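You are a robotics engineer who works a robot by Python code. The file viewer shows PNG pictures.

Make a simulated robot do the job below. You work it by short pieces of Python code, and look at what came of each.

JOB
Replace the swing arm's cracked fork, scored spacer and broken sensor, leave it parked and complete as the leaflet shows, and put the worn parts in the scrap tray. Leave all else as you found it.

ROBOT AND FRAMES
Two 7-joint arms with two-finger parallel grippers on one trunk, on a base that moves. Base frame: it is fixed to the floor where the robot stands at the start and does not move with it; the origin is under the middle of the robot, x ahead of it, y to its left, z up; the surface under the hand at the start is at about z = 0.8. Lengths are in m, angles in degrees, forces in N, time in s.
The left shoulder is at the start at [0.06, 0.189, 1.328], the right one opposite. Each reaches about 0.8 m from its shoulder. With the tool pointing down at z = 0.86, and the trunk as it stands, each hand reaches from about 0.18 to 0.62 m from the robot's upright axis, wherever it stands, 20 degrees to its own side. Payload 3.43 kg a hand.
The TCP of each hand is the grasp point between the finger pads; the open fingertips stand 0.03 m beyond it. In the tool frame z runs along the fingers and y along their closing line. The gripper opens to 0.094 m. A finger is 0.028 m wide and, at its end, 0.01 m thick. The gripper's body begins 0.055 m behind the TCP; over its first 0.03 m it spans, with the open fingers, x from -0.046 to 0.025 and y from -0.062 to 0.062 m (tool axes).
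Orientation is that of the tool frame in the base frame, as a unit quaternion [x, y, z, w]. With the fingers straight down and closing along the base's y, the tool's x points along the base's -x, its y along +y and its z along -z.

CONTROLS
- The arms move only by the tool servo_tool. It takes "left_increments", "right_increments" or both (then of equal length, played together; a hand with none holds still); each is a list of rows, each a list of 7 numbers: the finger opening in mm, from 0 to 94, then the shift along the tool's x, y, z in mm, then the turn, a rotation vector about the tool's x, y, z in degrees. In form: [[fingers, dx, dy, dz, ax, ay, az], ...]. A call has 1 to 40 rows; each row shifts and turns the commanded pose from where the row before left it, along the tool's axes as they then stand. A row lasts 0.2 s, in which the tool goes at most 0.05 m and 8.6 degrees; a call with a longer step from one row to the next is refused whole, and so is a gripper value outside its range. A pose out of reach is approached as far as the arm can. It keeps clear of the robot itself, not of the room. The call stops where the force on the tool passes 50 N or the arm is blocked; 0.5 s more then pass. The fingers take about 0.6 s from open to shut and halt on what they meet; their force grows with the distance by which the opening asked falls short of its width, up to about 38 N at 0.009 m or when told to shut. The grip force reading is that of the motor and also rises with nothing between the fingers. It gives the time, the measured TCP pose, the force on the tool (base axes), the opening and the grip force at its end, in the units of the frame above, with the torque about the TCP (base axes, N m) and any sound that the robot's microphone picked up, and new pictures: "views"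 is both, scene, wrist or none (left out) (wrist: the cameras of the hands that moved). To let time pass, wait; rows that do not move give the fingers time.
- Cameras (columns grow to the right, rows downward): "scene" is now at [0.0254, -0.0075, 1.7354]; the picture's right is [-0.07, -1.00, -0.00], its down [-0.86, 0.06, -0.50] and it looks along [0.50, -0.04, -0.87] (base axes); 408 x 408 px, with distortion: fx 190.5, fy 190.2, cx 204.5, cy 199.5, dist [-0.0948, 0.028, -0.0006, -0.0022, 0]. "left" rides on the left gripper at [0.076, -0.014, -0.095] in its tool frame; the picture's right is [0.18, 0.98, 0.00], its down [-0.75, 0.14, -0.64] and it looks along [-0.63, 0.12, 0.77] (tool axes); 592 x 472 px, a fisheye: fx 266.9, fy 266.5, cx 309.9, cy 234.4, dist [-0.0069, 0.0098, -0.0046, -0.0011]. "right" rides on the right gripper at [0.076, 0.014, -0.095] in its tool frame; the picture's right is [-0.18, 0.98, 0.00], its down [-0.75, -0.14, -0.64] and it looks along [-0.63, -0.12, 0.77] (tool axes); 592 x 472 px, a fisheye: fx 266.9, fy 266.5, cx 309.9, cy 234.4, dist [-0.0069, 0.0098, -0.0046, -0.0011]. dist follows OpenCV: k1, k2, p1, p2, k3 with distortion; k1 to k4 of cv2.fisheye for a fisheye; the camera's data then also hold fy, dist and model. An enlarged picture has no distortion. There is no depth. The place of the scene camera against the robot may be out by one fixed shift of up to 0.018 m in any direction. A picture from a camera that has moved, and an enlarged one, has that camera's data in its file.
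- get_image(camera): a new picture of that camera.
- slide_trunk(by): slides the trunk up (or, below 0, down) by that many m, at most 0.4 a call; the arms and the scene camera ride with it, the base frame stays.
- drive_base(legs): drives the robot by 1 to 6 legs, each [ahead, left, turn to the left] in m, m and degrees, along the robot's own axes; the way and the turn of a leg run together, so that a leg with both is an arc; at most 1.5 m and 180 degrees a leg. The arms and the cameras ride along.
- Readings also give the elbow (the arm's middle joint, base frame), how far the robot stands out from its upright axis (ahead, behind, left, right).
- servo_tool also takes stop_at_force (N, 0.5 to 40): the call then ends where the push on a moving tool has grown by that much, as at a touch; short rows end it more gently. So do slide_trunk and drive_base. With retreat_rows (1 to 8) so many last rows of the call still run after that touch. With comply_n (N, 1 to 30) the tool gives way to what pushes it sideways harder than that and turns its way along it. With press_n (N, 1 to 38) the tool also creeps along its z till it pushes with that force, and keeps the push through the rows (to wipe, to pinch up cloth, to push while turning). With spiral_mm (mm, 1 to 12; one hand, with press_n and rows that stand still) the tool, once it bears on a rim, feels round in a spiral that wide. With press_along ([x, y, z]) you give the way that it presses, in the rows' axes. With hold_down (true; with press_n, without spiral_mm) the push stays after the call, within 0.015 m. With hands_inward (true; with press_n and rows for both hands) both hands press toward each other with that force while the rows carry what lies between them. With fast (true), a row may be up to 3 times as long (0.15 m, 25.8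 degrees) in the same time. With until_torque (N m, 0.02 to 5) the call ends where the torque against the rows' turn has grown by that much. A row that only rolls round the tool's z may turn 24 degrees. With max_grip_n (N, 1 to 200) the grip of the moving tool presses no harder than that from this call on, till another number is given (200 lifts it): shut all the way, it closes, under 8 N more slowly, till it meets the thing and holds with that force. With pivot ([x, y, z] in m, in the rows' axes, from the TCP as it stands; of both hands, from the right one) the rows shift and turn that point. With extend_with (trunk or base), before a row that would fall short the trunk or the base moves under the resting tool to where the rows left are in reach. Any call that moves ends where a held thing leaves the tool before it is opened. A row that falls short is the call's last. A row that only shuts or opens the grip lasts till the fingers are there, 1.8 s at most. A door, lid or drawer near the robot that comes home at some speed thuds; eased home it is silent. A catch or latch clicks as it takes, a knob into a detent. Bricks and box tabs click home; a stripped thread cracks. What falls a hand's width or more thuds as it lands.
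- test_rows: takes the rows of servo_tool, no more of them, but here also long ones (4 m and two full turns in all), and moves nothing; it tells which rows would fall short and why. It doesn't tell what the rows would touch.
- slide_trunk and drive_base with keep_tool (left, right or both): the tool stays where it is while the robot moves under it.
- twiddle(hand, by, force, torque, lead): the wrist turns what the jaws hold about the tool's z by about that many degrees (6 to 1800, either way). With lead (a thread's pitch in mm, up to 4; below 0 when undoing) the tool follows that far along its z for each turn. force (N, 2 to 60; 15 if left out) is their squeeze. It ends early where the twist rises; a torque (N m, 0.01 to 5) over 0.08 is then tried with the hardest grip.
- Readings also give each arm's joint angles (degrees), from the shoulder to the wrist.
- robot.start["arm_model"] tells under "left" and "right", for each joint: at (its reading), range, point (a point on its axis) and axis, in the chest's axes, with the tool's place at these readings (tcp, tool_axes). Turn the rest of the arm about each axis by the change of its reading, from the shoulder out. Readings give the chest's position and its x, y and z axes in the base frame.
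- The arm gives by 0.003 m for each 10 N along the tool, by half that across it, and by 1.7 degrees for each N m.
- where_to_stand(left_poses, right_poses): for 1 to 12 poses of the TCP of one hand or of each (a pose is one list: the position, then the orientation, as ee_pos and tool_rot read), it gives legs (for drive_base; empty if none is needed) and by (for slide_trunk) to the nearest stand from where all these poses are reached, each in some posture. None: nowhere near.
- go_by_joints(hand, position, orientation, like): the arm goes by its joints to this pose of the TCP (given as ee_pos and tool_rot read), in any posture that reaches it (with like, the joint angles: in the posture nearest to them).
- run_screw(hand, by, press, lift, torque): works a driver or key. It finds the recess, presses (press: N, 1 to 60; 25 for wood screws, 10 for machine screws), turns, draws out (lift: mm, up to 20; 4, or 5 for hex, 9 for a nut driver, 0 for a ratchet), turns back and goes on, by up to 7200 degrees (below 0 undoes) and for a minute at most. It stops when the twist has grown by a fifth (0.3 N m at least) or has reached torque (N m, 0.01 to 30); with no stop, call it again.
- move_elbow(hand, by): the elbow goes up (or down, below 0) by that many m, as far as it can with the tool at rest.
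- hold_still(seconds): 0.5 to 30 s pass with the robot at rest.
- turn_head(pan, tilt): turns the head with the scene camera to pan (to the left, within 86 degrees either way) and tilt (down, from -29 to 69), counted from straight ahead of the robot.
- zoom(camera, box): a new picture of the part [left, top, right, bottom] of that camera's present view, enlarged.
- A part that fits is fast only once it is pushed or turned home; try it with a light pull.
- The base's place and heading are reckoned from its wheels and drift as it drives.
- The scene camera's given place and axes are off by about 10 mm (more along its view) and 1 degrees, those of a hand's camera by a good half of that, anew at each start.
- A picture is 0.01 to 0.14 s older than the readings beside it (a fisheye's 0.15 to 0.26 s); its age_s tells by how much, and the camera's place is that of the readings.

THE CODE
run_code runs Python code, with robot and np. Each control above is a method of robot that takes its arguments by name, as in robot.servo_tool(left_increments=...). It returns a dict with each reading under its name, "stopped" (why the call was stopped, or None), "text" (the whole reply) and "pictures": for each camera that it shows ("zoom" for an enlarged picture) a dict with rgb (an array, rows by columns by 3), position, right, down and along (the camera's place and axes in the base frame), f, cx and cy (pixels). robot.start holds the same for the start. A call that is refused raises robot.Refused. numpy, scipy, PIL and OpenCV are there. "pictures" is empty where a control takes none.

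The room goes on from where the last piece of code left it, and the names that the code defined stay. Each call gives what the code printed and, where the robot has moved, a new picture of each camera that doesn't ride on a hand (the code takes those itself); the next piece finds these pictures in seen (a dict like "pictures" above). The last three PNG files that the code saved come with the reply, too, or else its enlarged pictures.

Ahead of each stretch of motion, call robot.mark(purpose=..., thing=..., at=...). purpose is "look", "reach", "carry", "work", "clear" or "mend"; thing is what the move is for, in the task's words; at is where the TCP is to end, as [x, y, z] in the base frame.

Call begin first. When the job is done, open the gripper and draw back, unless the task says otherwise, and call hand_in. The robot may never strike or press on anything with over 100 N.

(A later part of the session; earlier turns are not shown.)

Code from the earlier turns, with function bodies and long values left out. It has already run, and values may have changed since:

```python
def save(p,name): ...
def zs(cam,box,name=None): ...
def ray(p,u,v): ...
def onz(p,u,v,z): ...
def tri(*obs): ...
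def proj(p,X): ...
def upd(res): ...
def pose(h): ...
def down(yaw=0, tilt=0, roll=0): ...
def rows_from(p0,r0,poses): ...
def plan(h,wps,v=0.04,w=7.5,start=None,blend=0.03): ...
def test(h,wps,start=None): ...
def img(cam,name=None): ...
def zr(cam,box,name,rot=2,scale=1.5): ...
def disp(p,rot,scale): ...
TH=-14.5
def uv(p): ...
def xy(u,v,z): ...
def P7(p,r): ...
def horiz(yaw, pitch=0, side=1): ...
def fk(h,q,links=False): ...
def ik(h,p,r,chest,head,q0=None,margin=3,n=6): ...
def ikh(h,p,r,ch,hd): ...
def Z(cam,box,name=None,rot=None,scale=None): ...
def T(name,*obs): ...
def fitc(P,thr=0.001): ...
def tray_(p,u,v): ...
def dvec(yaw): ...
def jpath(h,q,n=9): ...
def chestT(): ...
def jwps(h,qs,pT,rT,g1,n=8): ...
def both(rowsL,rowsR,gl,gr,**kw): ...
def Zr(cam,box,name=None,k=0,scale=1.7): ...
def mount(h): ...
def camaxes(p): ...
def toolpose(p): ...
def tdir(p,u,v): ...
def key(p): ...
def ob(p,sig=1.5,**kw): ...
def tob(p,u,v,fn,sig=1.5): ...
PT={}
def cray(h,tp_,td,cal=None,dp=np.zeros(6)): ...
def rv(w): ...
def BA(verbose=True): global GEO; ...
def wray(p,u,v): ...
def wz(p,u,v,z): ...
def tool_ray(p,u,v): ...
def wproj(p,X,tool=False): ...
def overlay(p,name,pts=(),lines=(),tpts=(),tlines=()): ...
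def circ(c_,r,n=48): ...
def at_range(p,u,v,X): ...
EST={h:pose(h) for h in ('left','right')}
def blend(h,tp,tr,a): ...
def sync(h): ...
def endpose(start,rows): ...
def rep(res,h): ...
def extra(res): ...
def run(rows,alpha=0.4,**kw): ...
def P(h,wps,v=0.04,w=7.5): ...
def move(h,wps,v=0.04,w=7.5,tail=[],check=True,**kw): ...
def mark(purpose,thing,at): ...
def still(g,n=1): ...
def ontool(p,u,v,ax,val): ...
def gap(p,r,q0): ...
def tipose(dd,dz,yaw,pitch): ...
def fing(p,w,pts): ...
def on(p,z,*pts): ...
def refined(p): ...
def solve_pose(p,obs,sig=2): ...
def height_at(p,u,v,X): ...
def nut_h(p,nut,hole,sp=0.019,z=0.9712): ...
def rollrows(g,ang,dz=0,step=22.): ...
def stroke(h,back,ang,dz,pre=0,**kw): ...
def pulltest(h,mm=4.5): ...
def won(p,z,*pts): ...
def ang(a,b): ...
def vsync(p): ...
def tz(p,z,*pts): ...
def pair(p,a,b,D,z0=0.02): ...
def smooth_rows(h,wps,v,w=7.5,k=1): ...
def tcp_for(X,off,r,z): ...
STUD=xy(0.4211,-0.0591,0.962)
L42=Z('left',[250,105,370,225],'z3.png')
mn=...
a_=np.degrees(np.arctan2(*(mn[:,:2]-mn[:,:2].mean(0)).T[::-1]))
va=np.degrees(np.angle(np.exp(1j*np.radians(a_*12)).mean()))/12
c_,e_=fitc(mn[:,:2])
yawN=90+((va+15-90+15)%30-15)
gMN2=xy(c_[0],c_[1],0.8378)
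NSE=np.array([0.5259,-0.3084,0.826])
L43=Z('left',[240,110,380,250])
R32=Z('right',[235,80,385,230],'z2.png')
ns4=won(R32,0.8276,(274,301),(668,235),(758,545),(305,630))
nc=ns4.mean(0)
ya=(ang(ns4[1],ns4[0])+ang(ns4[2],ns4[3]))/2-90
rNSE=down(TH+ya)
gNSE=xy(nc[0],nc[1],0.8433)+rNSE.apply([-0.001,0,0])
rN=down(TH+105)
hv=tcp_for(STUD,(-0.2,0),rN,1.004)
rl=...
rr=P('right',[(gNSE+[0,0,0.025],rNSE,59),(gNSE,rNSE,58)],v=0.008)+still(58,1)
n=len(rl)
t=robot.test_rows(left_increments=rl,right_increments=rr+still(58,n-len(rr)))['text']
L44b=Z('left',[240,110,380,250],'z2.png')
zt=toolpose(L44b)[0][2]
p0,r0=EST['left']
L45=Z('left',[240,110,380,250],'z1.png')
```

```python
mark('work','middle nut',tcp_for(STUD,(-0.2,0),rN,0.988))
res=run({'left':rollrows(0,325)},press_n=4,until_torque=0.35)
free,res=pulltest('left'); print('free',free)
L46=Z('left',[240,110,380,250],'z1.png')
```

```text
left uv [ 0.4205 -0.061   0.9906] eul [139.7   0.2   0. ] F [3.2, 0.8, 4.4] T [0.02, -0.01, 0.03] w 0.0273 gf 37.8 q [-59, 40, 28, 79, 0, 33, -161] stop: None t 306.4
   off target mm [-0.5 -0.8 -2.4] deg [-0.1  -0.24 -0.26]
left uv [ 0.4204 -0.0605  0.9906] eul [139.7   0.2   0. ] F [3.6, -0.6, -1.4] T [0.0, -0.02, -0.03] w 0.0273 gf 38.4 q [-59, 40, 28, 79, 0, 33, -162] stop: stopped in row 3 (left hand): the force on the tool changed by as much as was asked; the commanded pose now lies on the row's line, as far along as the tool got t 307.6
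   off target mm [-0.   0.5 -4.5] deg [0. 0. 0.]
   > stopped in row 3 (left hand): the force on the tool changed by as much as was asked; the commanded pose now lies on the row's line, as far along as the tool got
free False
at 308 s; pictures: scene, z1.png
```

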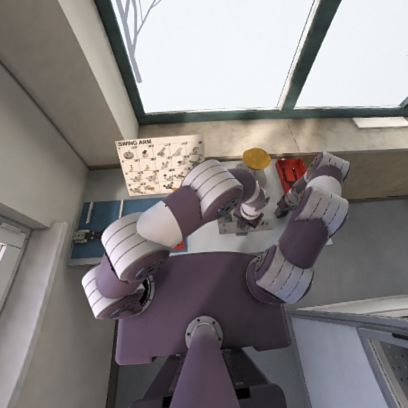

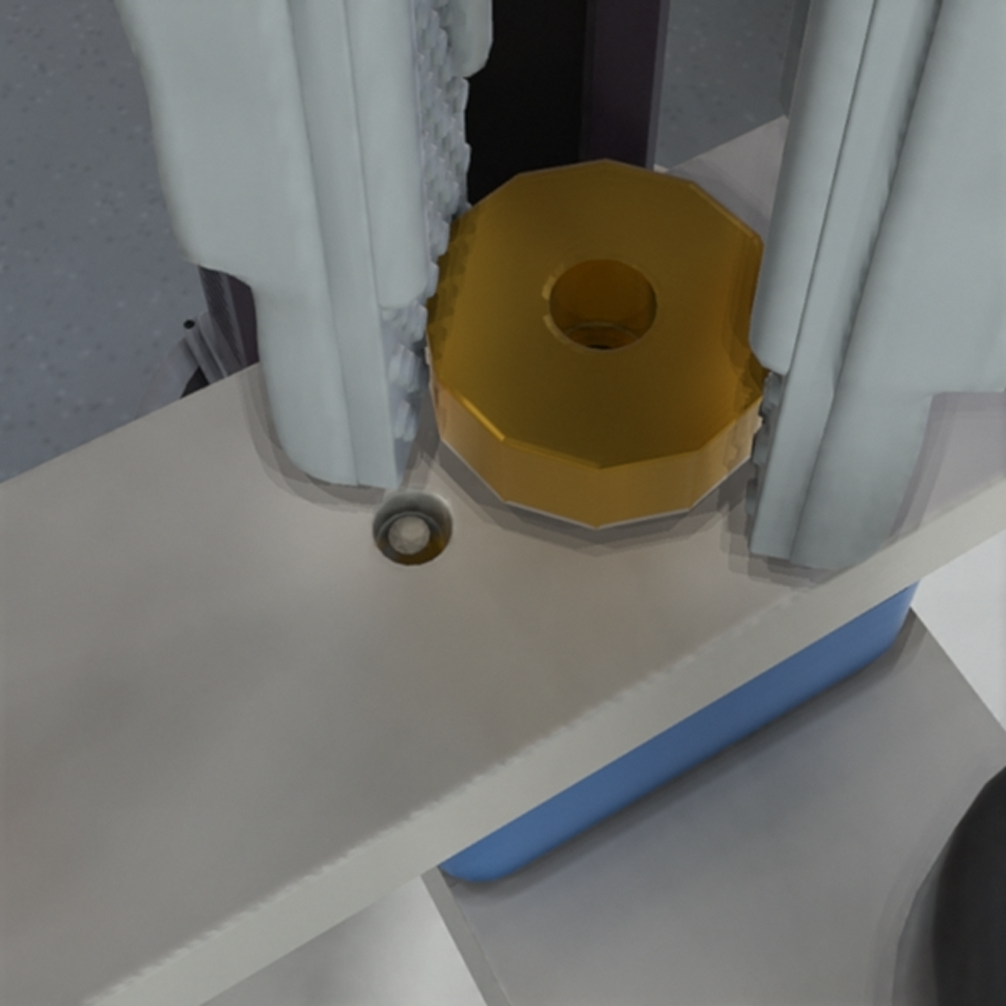

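```python
def tighten_stroke(h,ang=330,step=22,tq=0.15,shift=(0,0,0),back=None):
    back=ang if back is None else back
    d=EST[h][1].inv().apply(xy(*shift))*1000
    res=run({h:[[37,d[0],d[1],d[2],0,0,0]]+rollrows(37,-back)+still(0,1)})
    return run({h:rollrows(0,ang,1.25*ang/360,step)},until_torque=tq)
for i in range(3):
    res=tighten_stroke('left',shift=(0.0005,0.0005,0) if i==0 else (0,0,0))
    if res['stopped']: break
L47=Z('left',[240,110,380,250],'z1.png')
```

```text
left uv [ 0.42  -0.06   0.991] eul [110.2  -0.1   0.2] F [-0.8, 1.4, 0.6] T [0.0, -0.05, -0.03] w 0.0284 gf 38.4 q [-59, 39, 28, 79, 0, 34, 168] stop: None t 312.6
   off target mm [-0.9  0.   0.4] deg [0.14 0.34 0.45]
left uv [ 0.4202 -0.0587  0.9907] eul [139.8   0.    0. ] F [0.1, 0.4, 0.4] T [-0.04, -0.02, 0.0] w 0.0284 gf 37.5 q [-59, 39, 29, 79, 0, 33, -162] stop: None t 316.2
   off target mm [-0.4  1.3  1.1] deg [ 0.08 -0.05 -0.08]
left uv [ 0.4206 -0.0591  0.9911] eul [110.2  -0.3   0.2] F [-1.1, 0.5, -0.1] T [-0.05, -0.01, 0.04] w 0.0285 gf 37.6 q [-59, 39, 29, 78, 0, 34, 169] stop: None t 320.7
   off target mm [0.2 0.4 1.1] deg [0.21 0.27 0.3 ]
left uv [ 0.4215 -0.0597  0.9901] eul [140.    0.1  -0.1] F [0.7, -1.9, 2.5] T [0.0, -0.07, -0.01] w 0.0284 gf 38.1 q [-59, 39, 30, 78, 0, 33, -161] stop: None t 324.4
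   off target mm [ 1.  -0.4  0.8] deg [-0.06 -0.25 -0.01]
left uv [ 0.4212 -0.0597  0.9896] eul [110.2  -0.2  -0. ] F [-1.9, -0.3, 0.8] T [-0.01, 0.11, 0.0] w 0.027 gf 37.5 q [-59, 39, 30, 78, 0, 34, 169] stop: None t 328.9
   off target mm [ 0.3 -0.3 -0. ] deg [0.14 0.01 0.18]
left uv [ 0.4205 -0.0602  0.9879] eul [139.8  -0.1  -0.1] F [2.2, -1.2, -0.1] T [-0.05, -0.02, 0.03] w 0.027 gf 37.7 q [-59, 39, 30, 77, 0, 34, -161] stop: None t 332.5
   off target mm [-0.5 -0.7 -0.6] deg [ 0.04 -0.07 -0.23]
at 332 s; pictures: scene, z1.png
```

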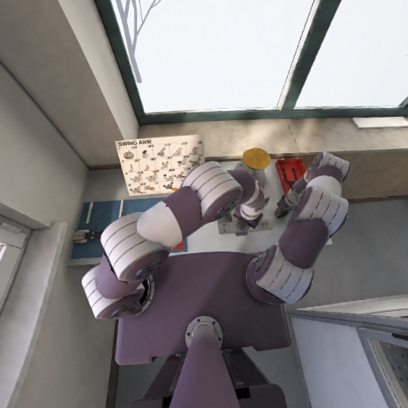

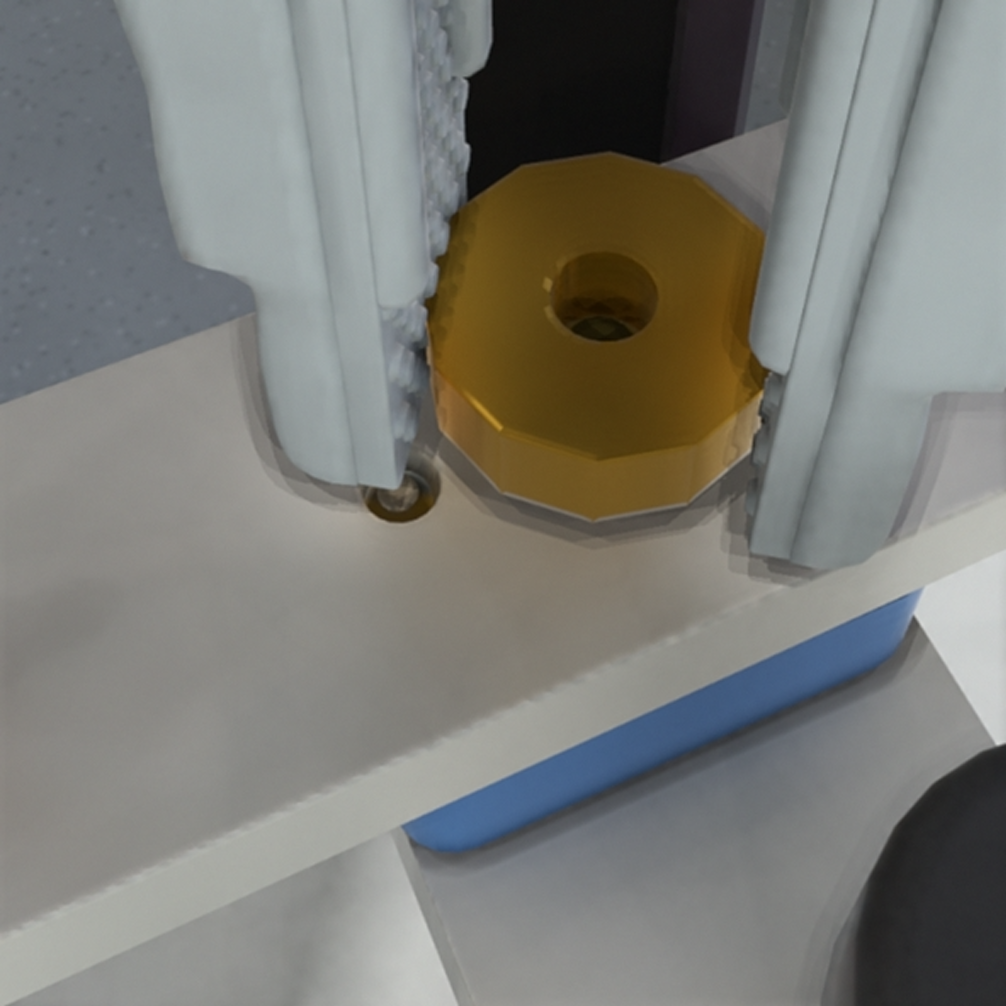

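```python
res=tighten_stroke('left',ang=330,step=9,tq=0.3)
L48=Z('left',[240,110,380,250],'z1.png')
```

```text
left uv [ 0.4202 -0.06    0.9882] eul [110.   -0.2  -0. ] F [-0.3, 0.1, 0.1] T [-0.02, -0.05, -0.02] w 0.0286 gf 37.6 q [-59, 39, 30, 77, 0, 34, 169] stop: None t 337.2
   off target mm [-0.6 -0.2 -0. ] deg [0.07 0.03 0.04]
left uv [ 0.4206 -0.0594  0.9878] eul [-50.6  -0.1  -0.1] F [-0.3, 0.4, -0.1] T [-0.04, 0.02, -0.09] w 0.0269 gf 38.5 q [-59, 39, 30, 78, 0, 33, 8] stop: stopped in row 19 (left hand): the torque grew by the amount asked; the commanded pose is now the measured one t 343.9
   off target mm [0.  0.5 0.7] deg [  0.06  -0.01 169.42]
   > stopped in row 19 (left hand): the torque grew by the amount asked; the commanded pose is now the measured one
at 344 s; pictures: scene, z1.png
```

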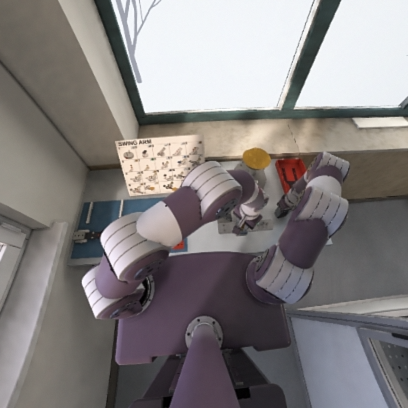

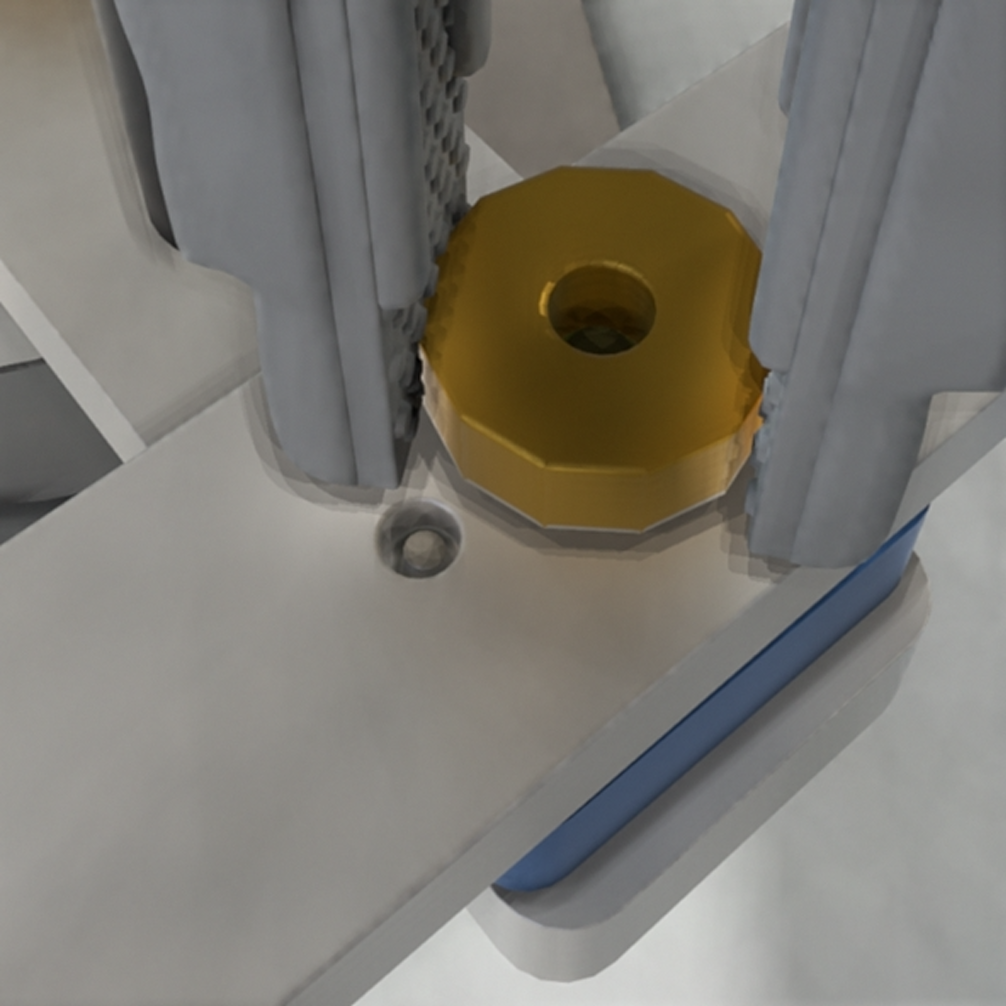

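```python
res=run({'left':[[0,0,0,0,0,0,2.5]]*3+still(0,1)},until_torque=0.8)
L49=Z('left',[240,110,380,250],'z1.png')
```

```text
left uv [ 0.4205 -0.0594  0.9878] eul [-57.3  -0.1  -0.1] F [-1.3, -0.1, 2.5] T [0.0, -0.03, 0.21] w 0.0269 gf 38.3 q [-59, 39, 30, 77, 0, 33, 1] stop: None t 344.7
   off target mm [-0.1 -0.   0. ] deg [0.   0.01 0.82]
at 345 s; pictures: scene, z1.png
```

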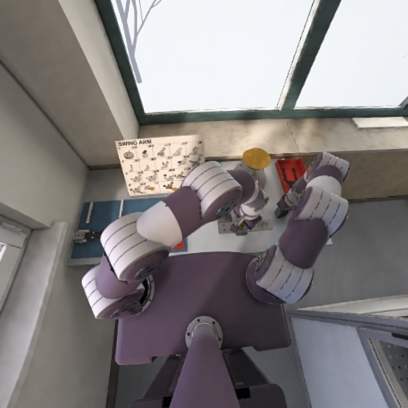

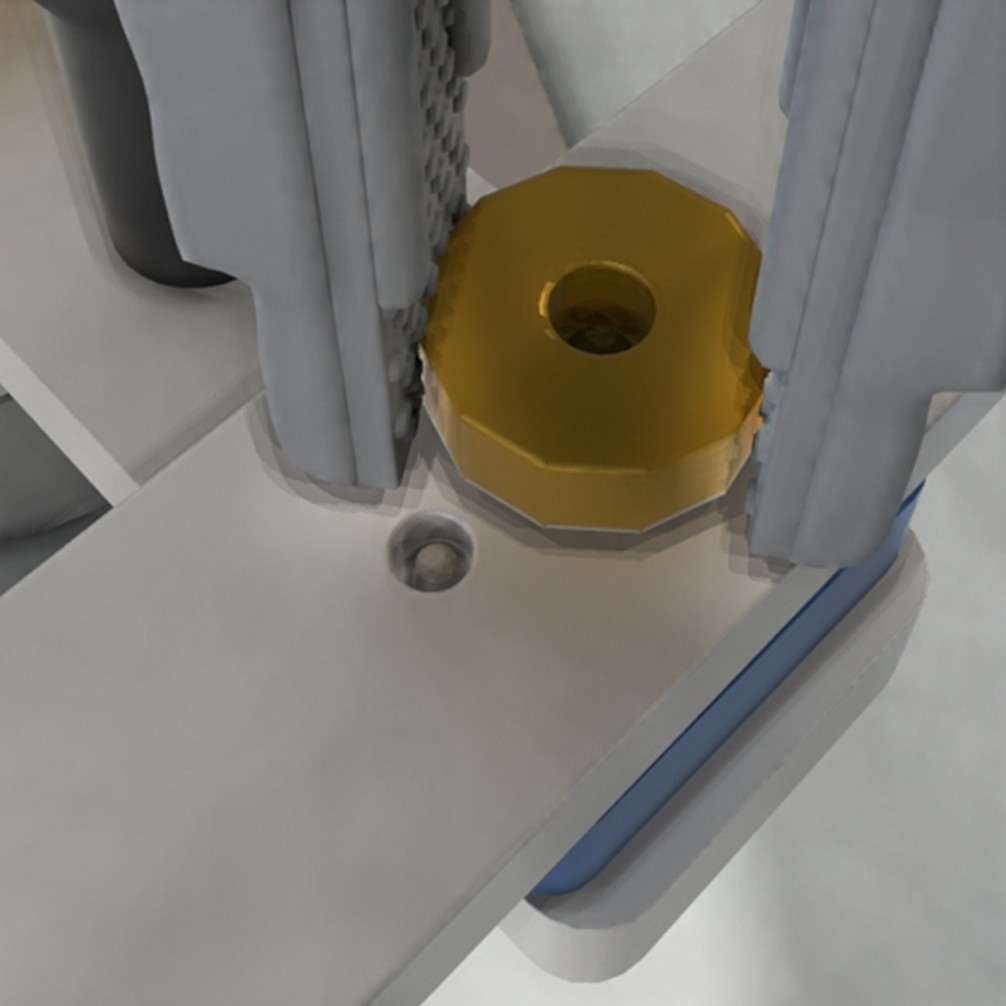

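```python
def snug(h,goal=0.5,step=6,n=5):
    for i in range(n):
        res=run({h:[[0,0,0,0,0,0,step/2]]*2+still(0,1)})
        if res['stopped'] or res[h+'_wrist_torque'][2]>goal: break
    return res
res=snug('left',n=3)
L50=Z('left',[240,110,380,250],'z1.png')
```

```text
left uv [ 0.4205 -0.0594  0.9878] eul [-63.    0.1  -0.1] F [-0.7, -0.4, 3.3] T [-0.02, 0.01, 0.22] w 0.0269 gf 37.8 q [-59, 39, 30, 77, 0, 33, -5] stop: None t 345.4
   off target mm [-0.1 -0.   0. ] deg [0.16 0.07 0.76]
left uv [ 0.4204 -0.0593  0.9878] eul [-69.    0.   -0.2] F [-0.7, 0.0, 2.1] T [-0.01, 0.02, 0.3] w 0.0272 gf 38.1 q [-59, 39, 30, 77, 0, 33, -11] stop: None t 346.2
   off target mm [-0.1  0.1  0. ] deg [-0.    0.09  0.44]
left uv [ 0.4203 -0.0593  0.9877] eul [-75.1  -0.1  -0.1] F [-0.4, 1.0, 2.5] T [-0.03, -0.01, 0.25] w 0.0272 gf 37.5 q [-59, 39, 30, 77, 0, 34, -17] stop: None t 346.8
   off target mm [-0.1  0.  -0.1] deg [-0.05 -0.04  0.18]
at 347 s; pictures: scene, z1.png
```

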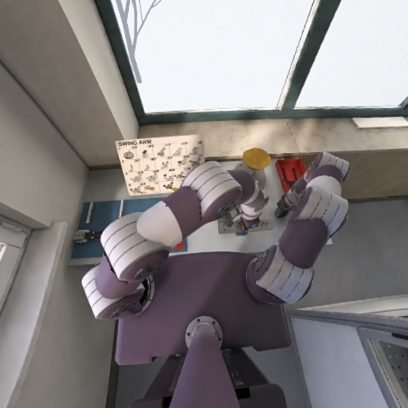

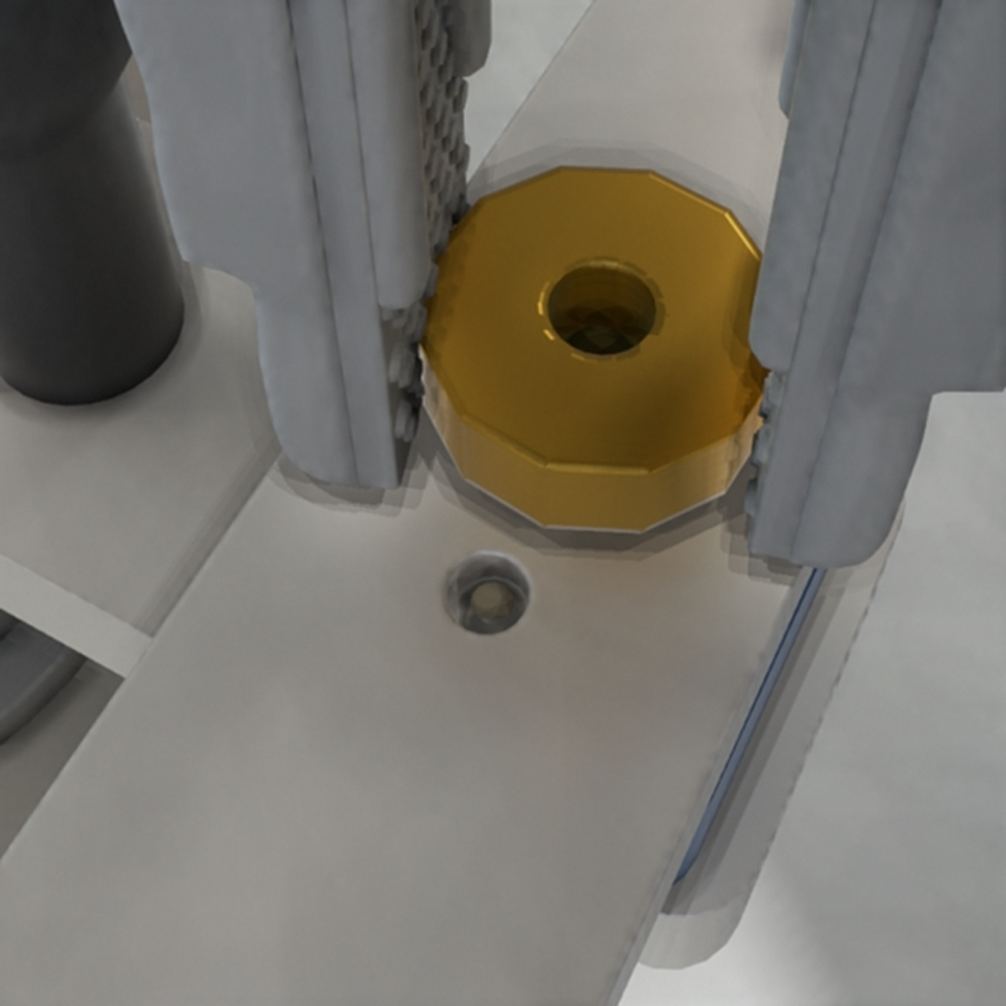

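```python
res=snug('left',goal=0.45,n=3)
L51=Z('left',[240,110,380,250],'z1.png')
```

```text
left uv [ 0.4203 -0.0593  0.9877] eul [-80.9   0.1  -0.1] F [-1.1, -0.6, 0.3] T [-0.04, 0.0, 0.33] w 0.0272 gf 37.6 q [-59, 39, 30, 77, 0, 34, -22] stop: None t 347.6
   off target mm [-0.1  0.  -0.1] deg [0.13 0.01 0.28]
left uv [ 0.4203 -0.0593  0.9877] eul [-86.9   0.1  -0.1] F [-1.5, -0.6, 0.0] T [0.0, -0.01, 0.3] w 0.0272 gf 37.9 q [-59, 39, 30, 77, 0, 34, -28] stop: None t 348.2
   off target mm [-0.  0. -0.] deg [0.08 0.   0.24]
left uv [ 0.4202 -0.0593  0.9877] eul [-93.3   0.    0. ] F [0.7, 3.6, 0.7] T [0.0, -0.05, 0.34] w 0.0272 gf 38.5 q [-59, 39, 30, 77, 0, 33, -35] stop: None t 349.1
   off target mm [-0.2  0.1 -0. ] deg [-0.02 -0.09 -0.32]
at 349 s; pictures: scene, z1.png
```

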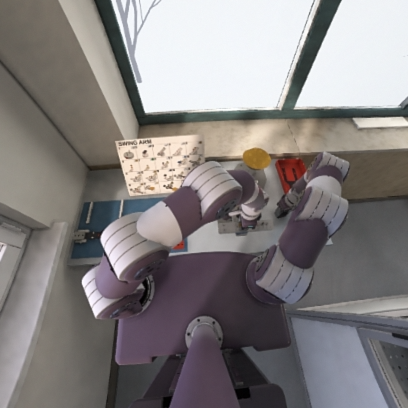

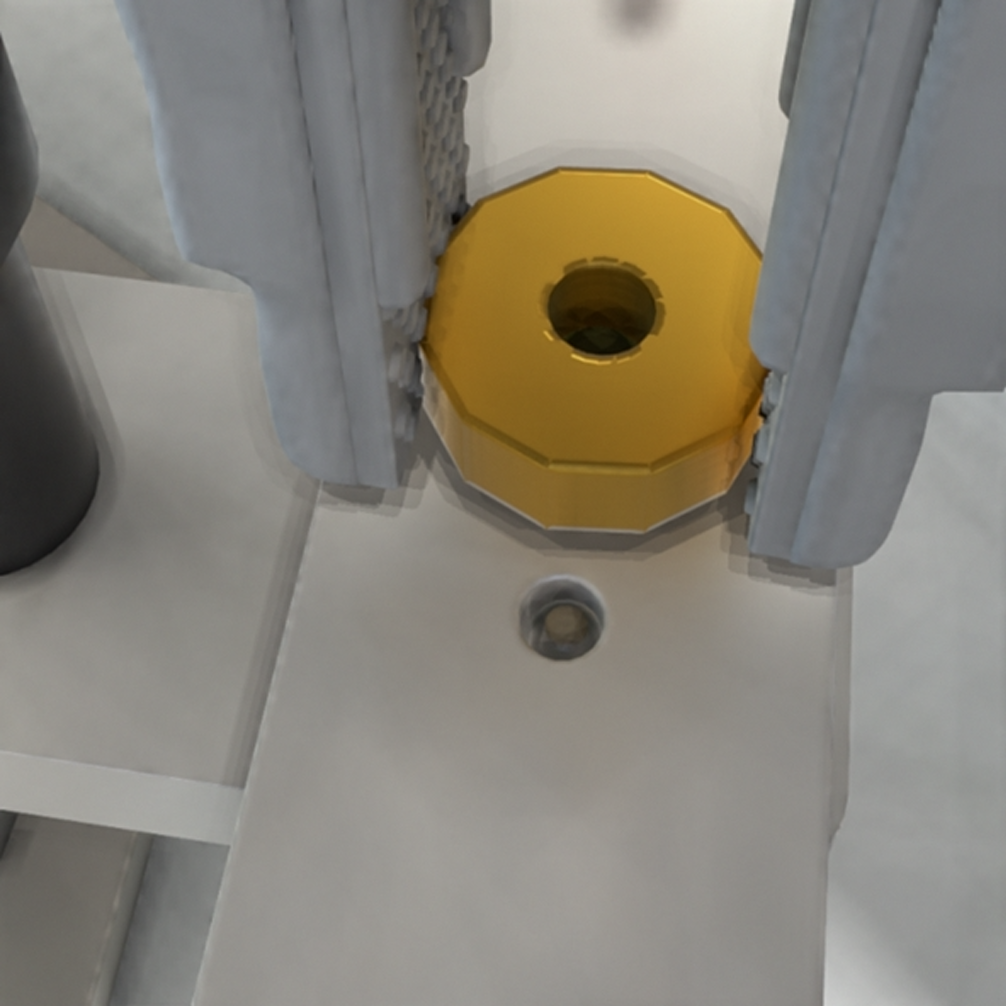

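```python
import inspect
print(pose('left'), pose('right'))
```

```text
(array([ 0.392 , -0.1626,  0.9877]), Rotation.from_matrix(array([[ 0.306,  0.952,  0.   ],
                            [ 0.952, -0.306,  0.   ],
                            [ 0.   ,  0.   , -1.   ]]))) (array([ 0.4292, -0.4296,  0.844 ]), Rotation.from_matrix(array([[-0.9978,  0.066 ,  0.0002],
                            [ 0.066 ,  0.9978,  0.006 ],
                            [ 0.0002,  0.006 , -1.    ]])))
at 349 s; pictures: none, as the robot has not moved
```

```python
L70=Z('left',[200,20,420,240],'L70.png')
S70=Z('scene',[130,90,330,290],'S70.png')
p=robot.get_image(camera='left')
from PIL import Image
Image.fromarray(p['pictures']['left']['rgb'][::-1,::-1]).resize((1184,944)).save('L70f.png')
print({k:uv(v).round(4) for k,v in PT.items()})
```

```text
{'barL': array([ 0.4209, -0.0392,  0.9521]), 'barR': array([ 0.4211, -0.0775,  0.9523]), 'bolt1': array([ 0.501 , -0.1289,  0.8145]), 'bolt2': array([0.6389, 0.0111, 0.8211]), 'bolt3': array([ 0.8532, -0.1551,  0.8148]), 'clampL': array([ 0.4208, -0.1246,  0.9706]), 'clampR': array([ 0.4206, -0.1628,  0.9709]), 'crack': array([ 0.4224, -0.1867,  0.9558]), 'forknut': array([ 0.4207, -0.1435,  0.986 ]), 'matc': array([0.3709, 0.1837, 0.7995]), 'midnut': array([ 0.4211, -0.0584,  0.9687]), 'nut2': array([ 0.5407, -0.0585,  0.9399]), 'pinF': array([ 0.4334, -0.2101,  0.9606]), 'pinN': array([ 0.4073, -0.2102,  0.9605]), 'plA': array([ 0.7835, -0.1782,  0.9334]), 'plB': array([ 0.8368, -0.2101,  0.9334]), 'plC': array([ 0.7836, -0.2412,  0.9329]), 'ring1': array([ 0.5038, -0.2996,  0.8173]), 'ring2': array([ 0.5062, -0.3125,  0.8174]), 'ring3': array([ 0.5086, -0.3254,  0.8175]), 'star': array([0.4243, 0.0201, 0.9786]), 'tipF': array([ 0.4527, -0.3612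,  0.9591]), 'tipN': array([ 0.3889, -0.3614,  0.9586]), 'bolt4': array([ 0.8586, -0.2677,  0.8136]), 'handle': array([ 0.4832, -0.0587,  0.9851]), 'padF': array([ 0.4528, -0.3284,  0.9563]), 'padR': array([ 0.4203, -0.2386,  0.9569]), 'trFL': array([ 0.859 , -0.3711,  0.8421]), 'trFR': array([ 0.8435, -0.5118,  0.8599]), 'trNL': array([ 0.5562, -0.3689,  0.8382]), 'trNR': array([ 0.5593, -0.5313,  0.8318]), 'bolt5': array([0.5014, 0.0109, 0.8143]), 'studM': array([ 0.4211, -0.0591,  0.9623]), 'pinL1': array([ 0.4211, -0.0401,  0.9513]), 'pinR1': array([ 0.4211, -0.0791,  0.9502])}
at 349 s; pictures: L70.png, S70.png, L70f.png
```

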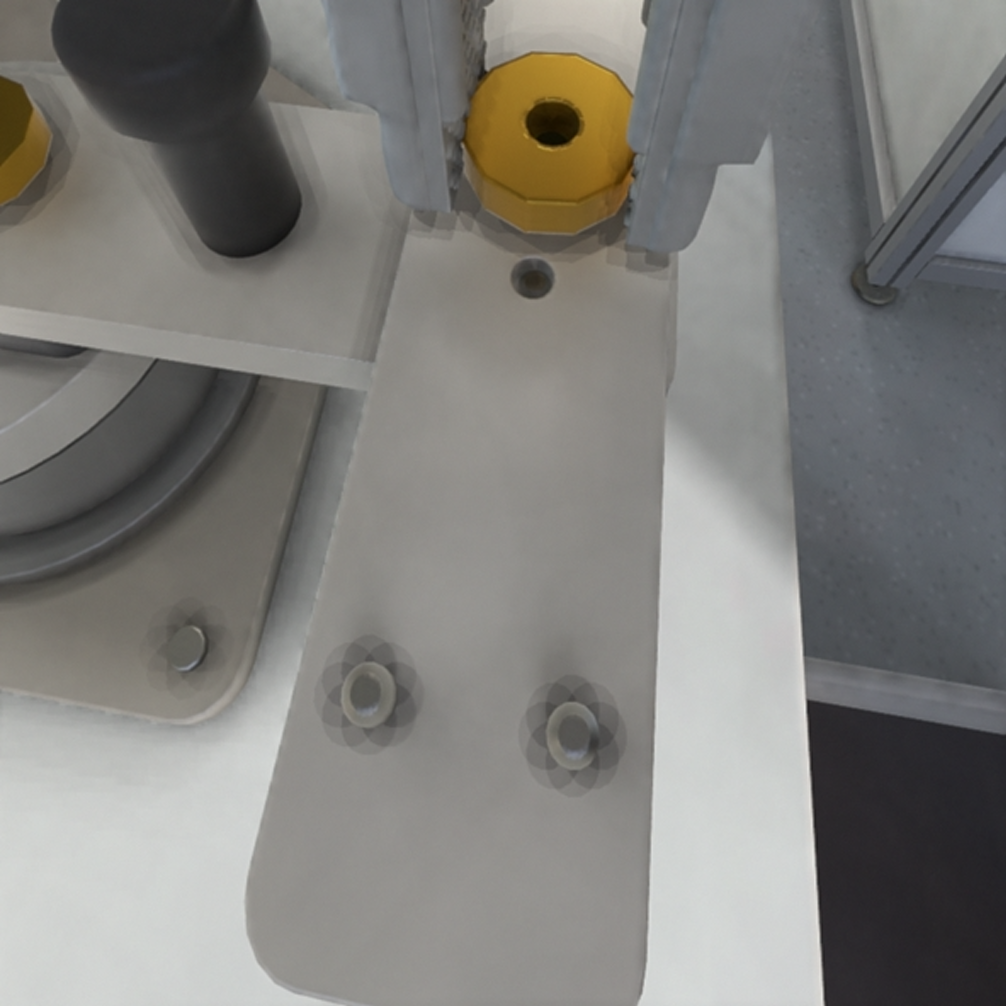

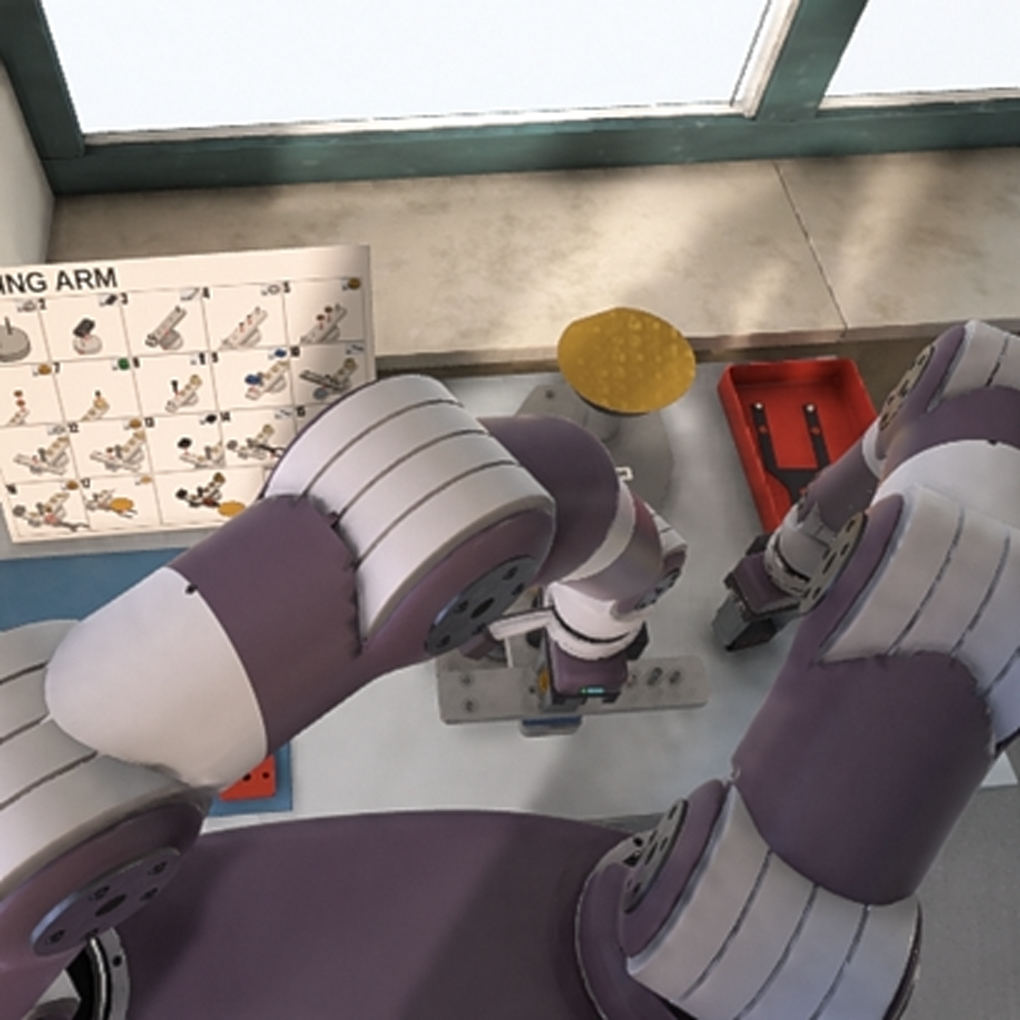

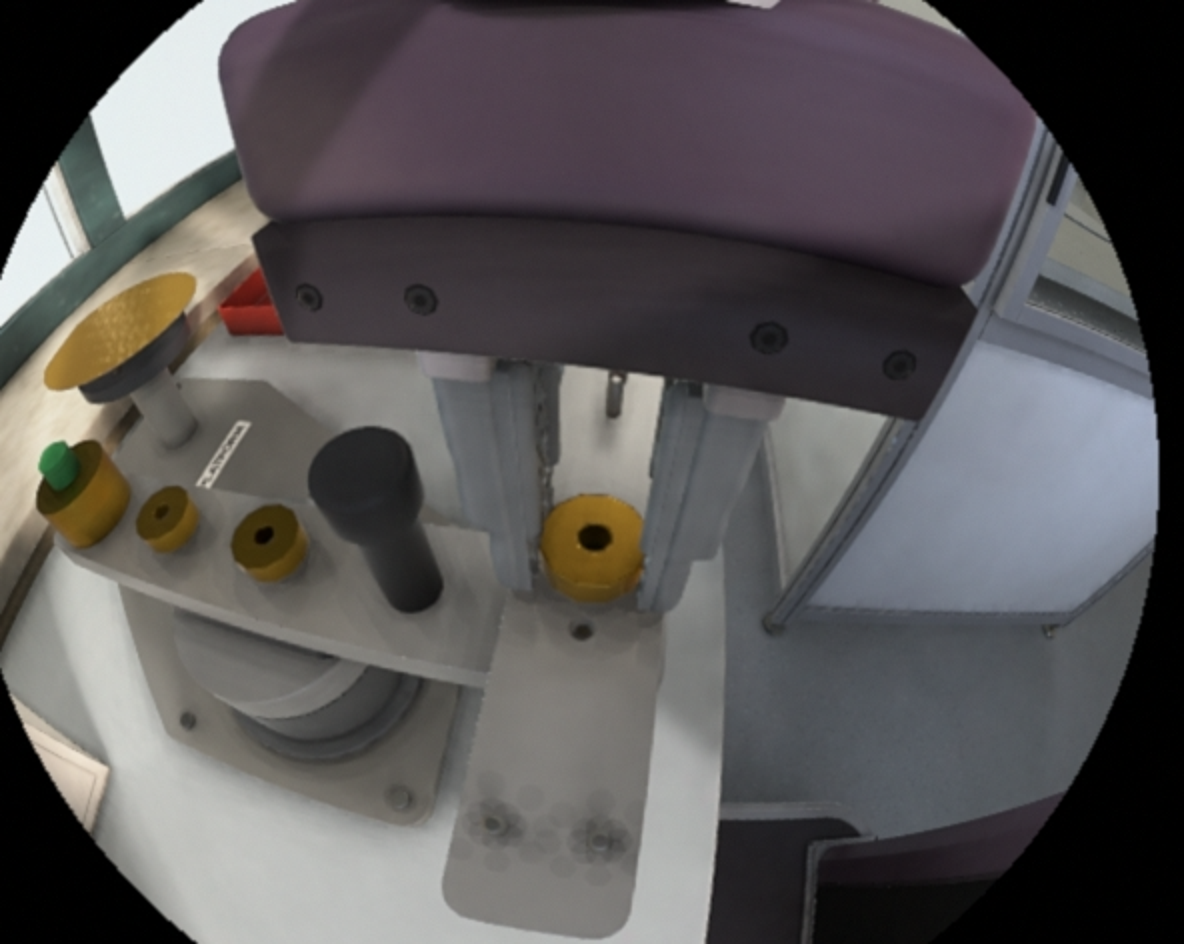

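```python
print(won(L70,0.9595,(368,692),(574,735)), won(L70,0.8143,(188,648)))
mark('work','mid nut',pose('left')[0])
res=snug('left',goal=0.45,n=2)
```

```text
[[0.4346 0.0166 0.9595]
 [0.4106 0.0172 0.9595]] [[0.5015 0.0107 0.8143]]
left uv [ 0.4202 -0.0593  0.9877] eul [-98.9  -0.   -0.2] F [-1.3, 1.2, 0.7] T [-0.04, -0.03, 0.31] w 0.0272 gf 37.9 q [-59, 39, 30, 78, 0, 33, -40] stop: None t 349.7
   off target mm [-0.1  0.  -0. ] deg [-0.02  0.11  0.21]
left uv [ 0.4202 -0.0592  0.9877] eul [-105.7   -0.1   -0.1] F [-1.3, -0.7, -2.7] T [-0.08, -0.06, 0.15] w 0.0272 gf 38.0 q [-59, 39, 30, 78, 0, 33, -47] stop: None t 351.0
   off target mm [-0.1  0.1 -0. ] deg [-0.08 -0.02 -0.61]
at 351 s; pictures: scene
```

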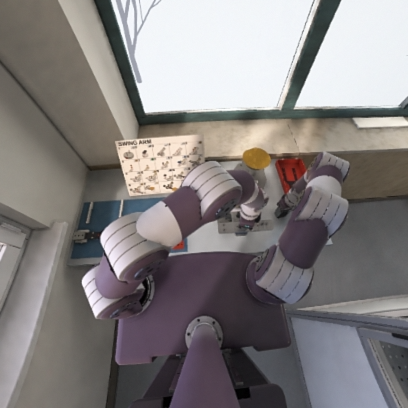

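```python
print(res['text'])
L71=Z('left',[200,20,420,240],'L71.png')
L71b=Z('left',[255,170,335,250],'L71b.png')
```

```text
time: 351.0
left_ee_pos: [0.392, -0.1625, 0.9877]
left_tool_rot: [0.867, 0.499, -0.001, 0.0]
left_force: [-1.3, -0.7, -2.7]
left_wrist_torque: [-0.08, -0.06, 0.15]
left_grip_width: 0.0272
left_grip_force: 38.0
left_joint angles: [-58.6, 38.8, 30.2, 77.6, 0.1, 33.3, -47.1]
left_elbow: [0.3379, 0.0126, 1.4023]
right_ee_pos: [0.4291, -0.4301, 0.844]
right_tool_rot: [0.033, 0.999, 0.003, 0.001]
right_force: [0.2, -0.5, 1.4]
right_wrist_torque: [-0.02, -0.04, 0.02]
right_grip_width: 0.049
right_grip_force: 38.2
right_joint angles: [36.8, 60.4, 29.2, 72.4, 0.7, 18.0, -48.0]
right_elbow: [0.3558, -0.3409, 1.2961]
left joints allow a turn about the tool's z of: [120.0, -220.0]
trunk travel left (down, up): [-0.824, 0.166]
robot x, y, heading: [0.158, 0.0925, -14.6]
stands out: [0.446, 0.248, 0.278, 0.491]
chest position: [0.1597, 0.0883, 1.252]
chest axes: [[0.9683, -0.2497, -0.0015], [0.2497, 0.9683, 0.0022], [0.0009, -0.0025, 1.0]]
head pan, tilt: [-4.2, 60.0]
at 351 s; pictures: L71.png, L71b.png
```

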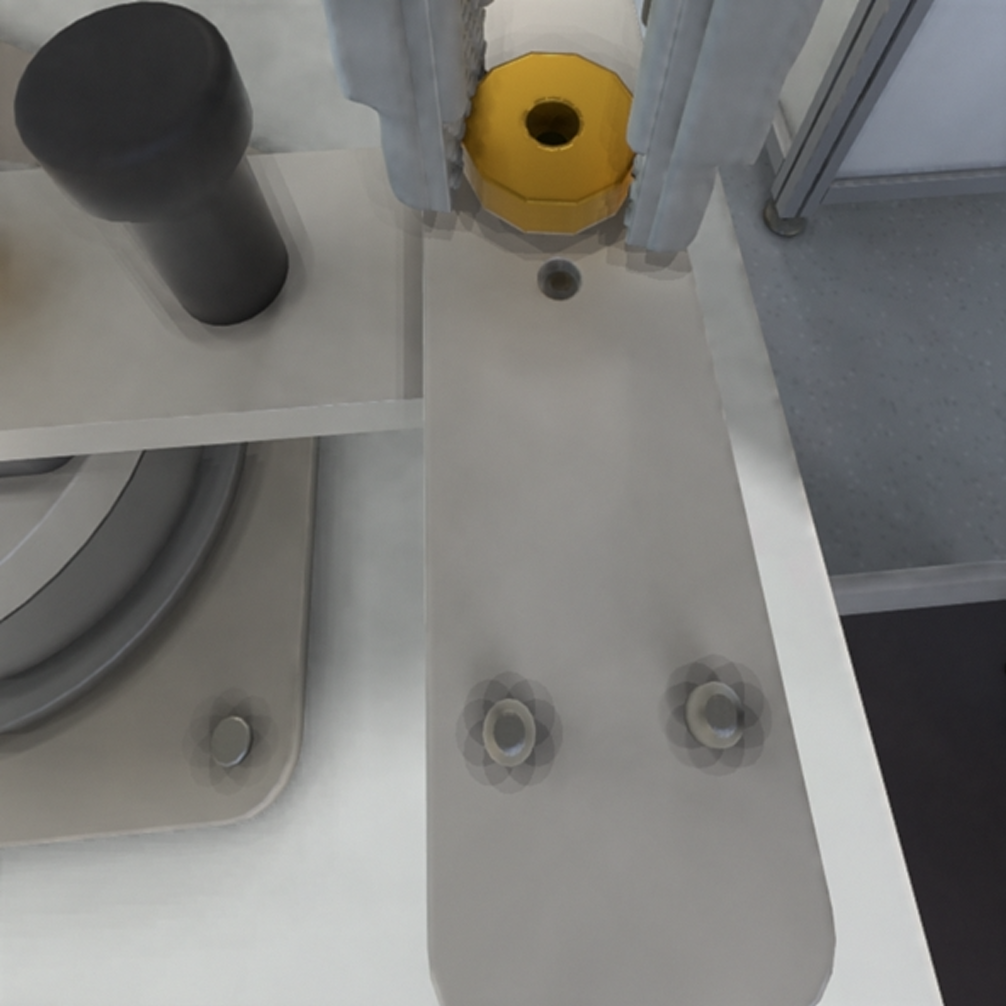

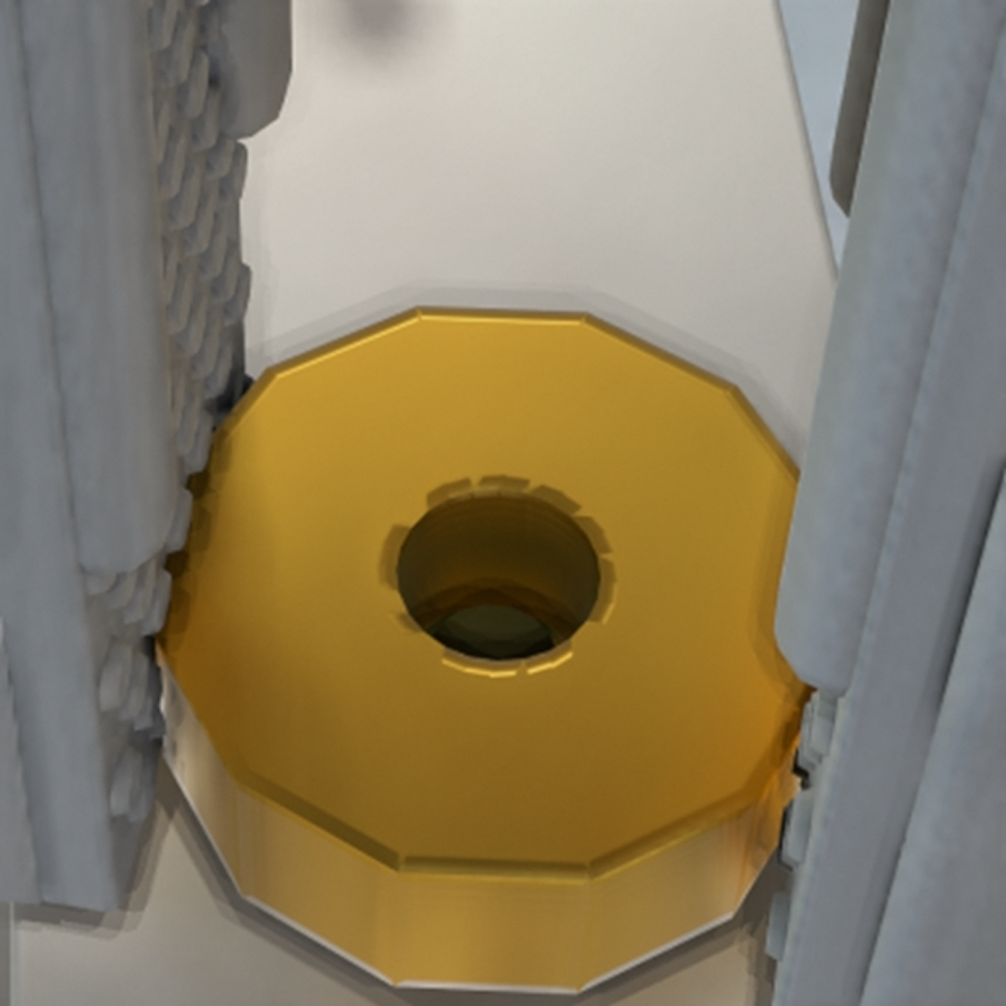

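```python
print(won(L71,0.9595,(510,732),(716,714)), won(L71,0.8143,(231,741)))
res=run({'left':[[0,0,0,0,0,0,2.5]]*8+still(0,1)},until_torque=0.33)
print(res['text'][:600])
```

```text
[[0.4338 0.0167 0.9595]
 [0.4101 0.0171 0.9595]] [[0.501  0.011  0.8143]]
left uv [ 0.4202 -0.0595  0.9877] eul [-109.6    0.1   -0.1] F [-1.9, 0.4, -0.4] T [-0.01, -0.04, -0.15] w 0.0272 gf 37.7 q [-59, 39, 30, 77, 0, 33, -51] stop: stopped in row 3 (left hand): the torque grew by the amount asked; the commanded pose is now the measured one t 352.1
   off target mm [-0.1 -0.2 -0. ] deg [ 0.14 -0.02 15.74]
   > stopped in row 3 (left hand): the torque grew by the amount asked; the commanded pose is now the measured one
time: 352.1
left_ee_pos: [0.3919, -0.1628, 0.9877]
left_tool_rot: [0.883, 0.469, 0.0, -0.001]
left_force: [-1.9, 0.4, -0.4]
left_wrist_torque: [-0.01, -0.04, -0.15]
left_grip_width: 0.0272
left_grip_force: 37.7
left_joint angles: [-58.6, 39.0, 30.1, 77.4, 0.1, 33.4, -51.0]
left_elbow: [0.3394, 0.0088, 1.4013]
right_ee_pos: [0.429, -0.4299, 0.844]
right_tool_rot: [0.033, 0.999, 0.003, 0.001]
right_force: [-0.9, 0.7, 0.9]
right_wrist_torque: [-0.03, -0.02, 0.02]
right_grip_width: 0.049
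right_grip_force: 38.4
right_joint angles: [36.8, 60.5, 29.2, 72.3, 0.7, 18.0, -48.0]
right_elbow: [0.3558, -0.
at 352 s; pictures: scene
```

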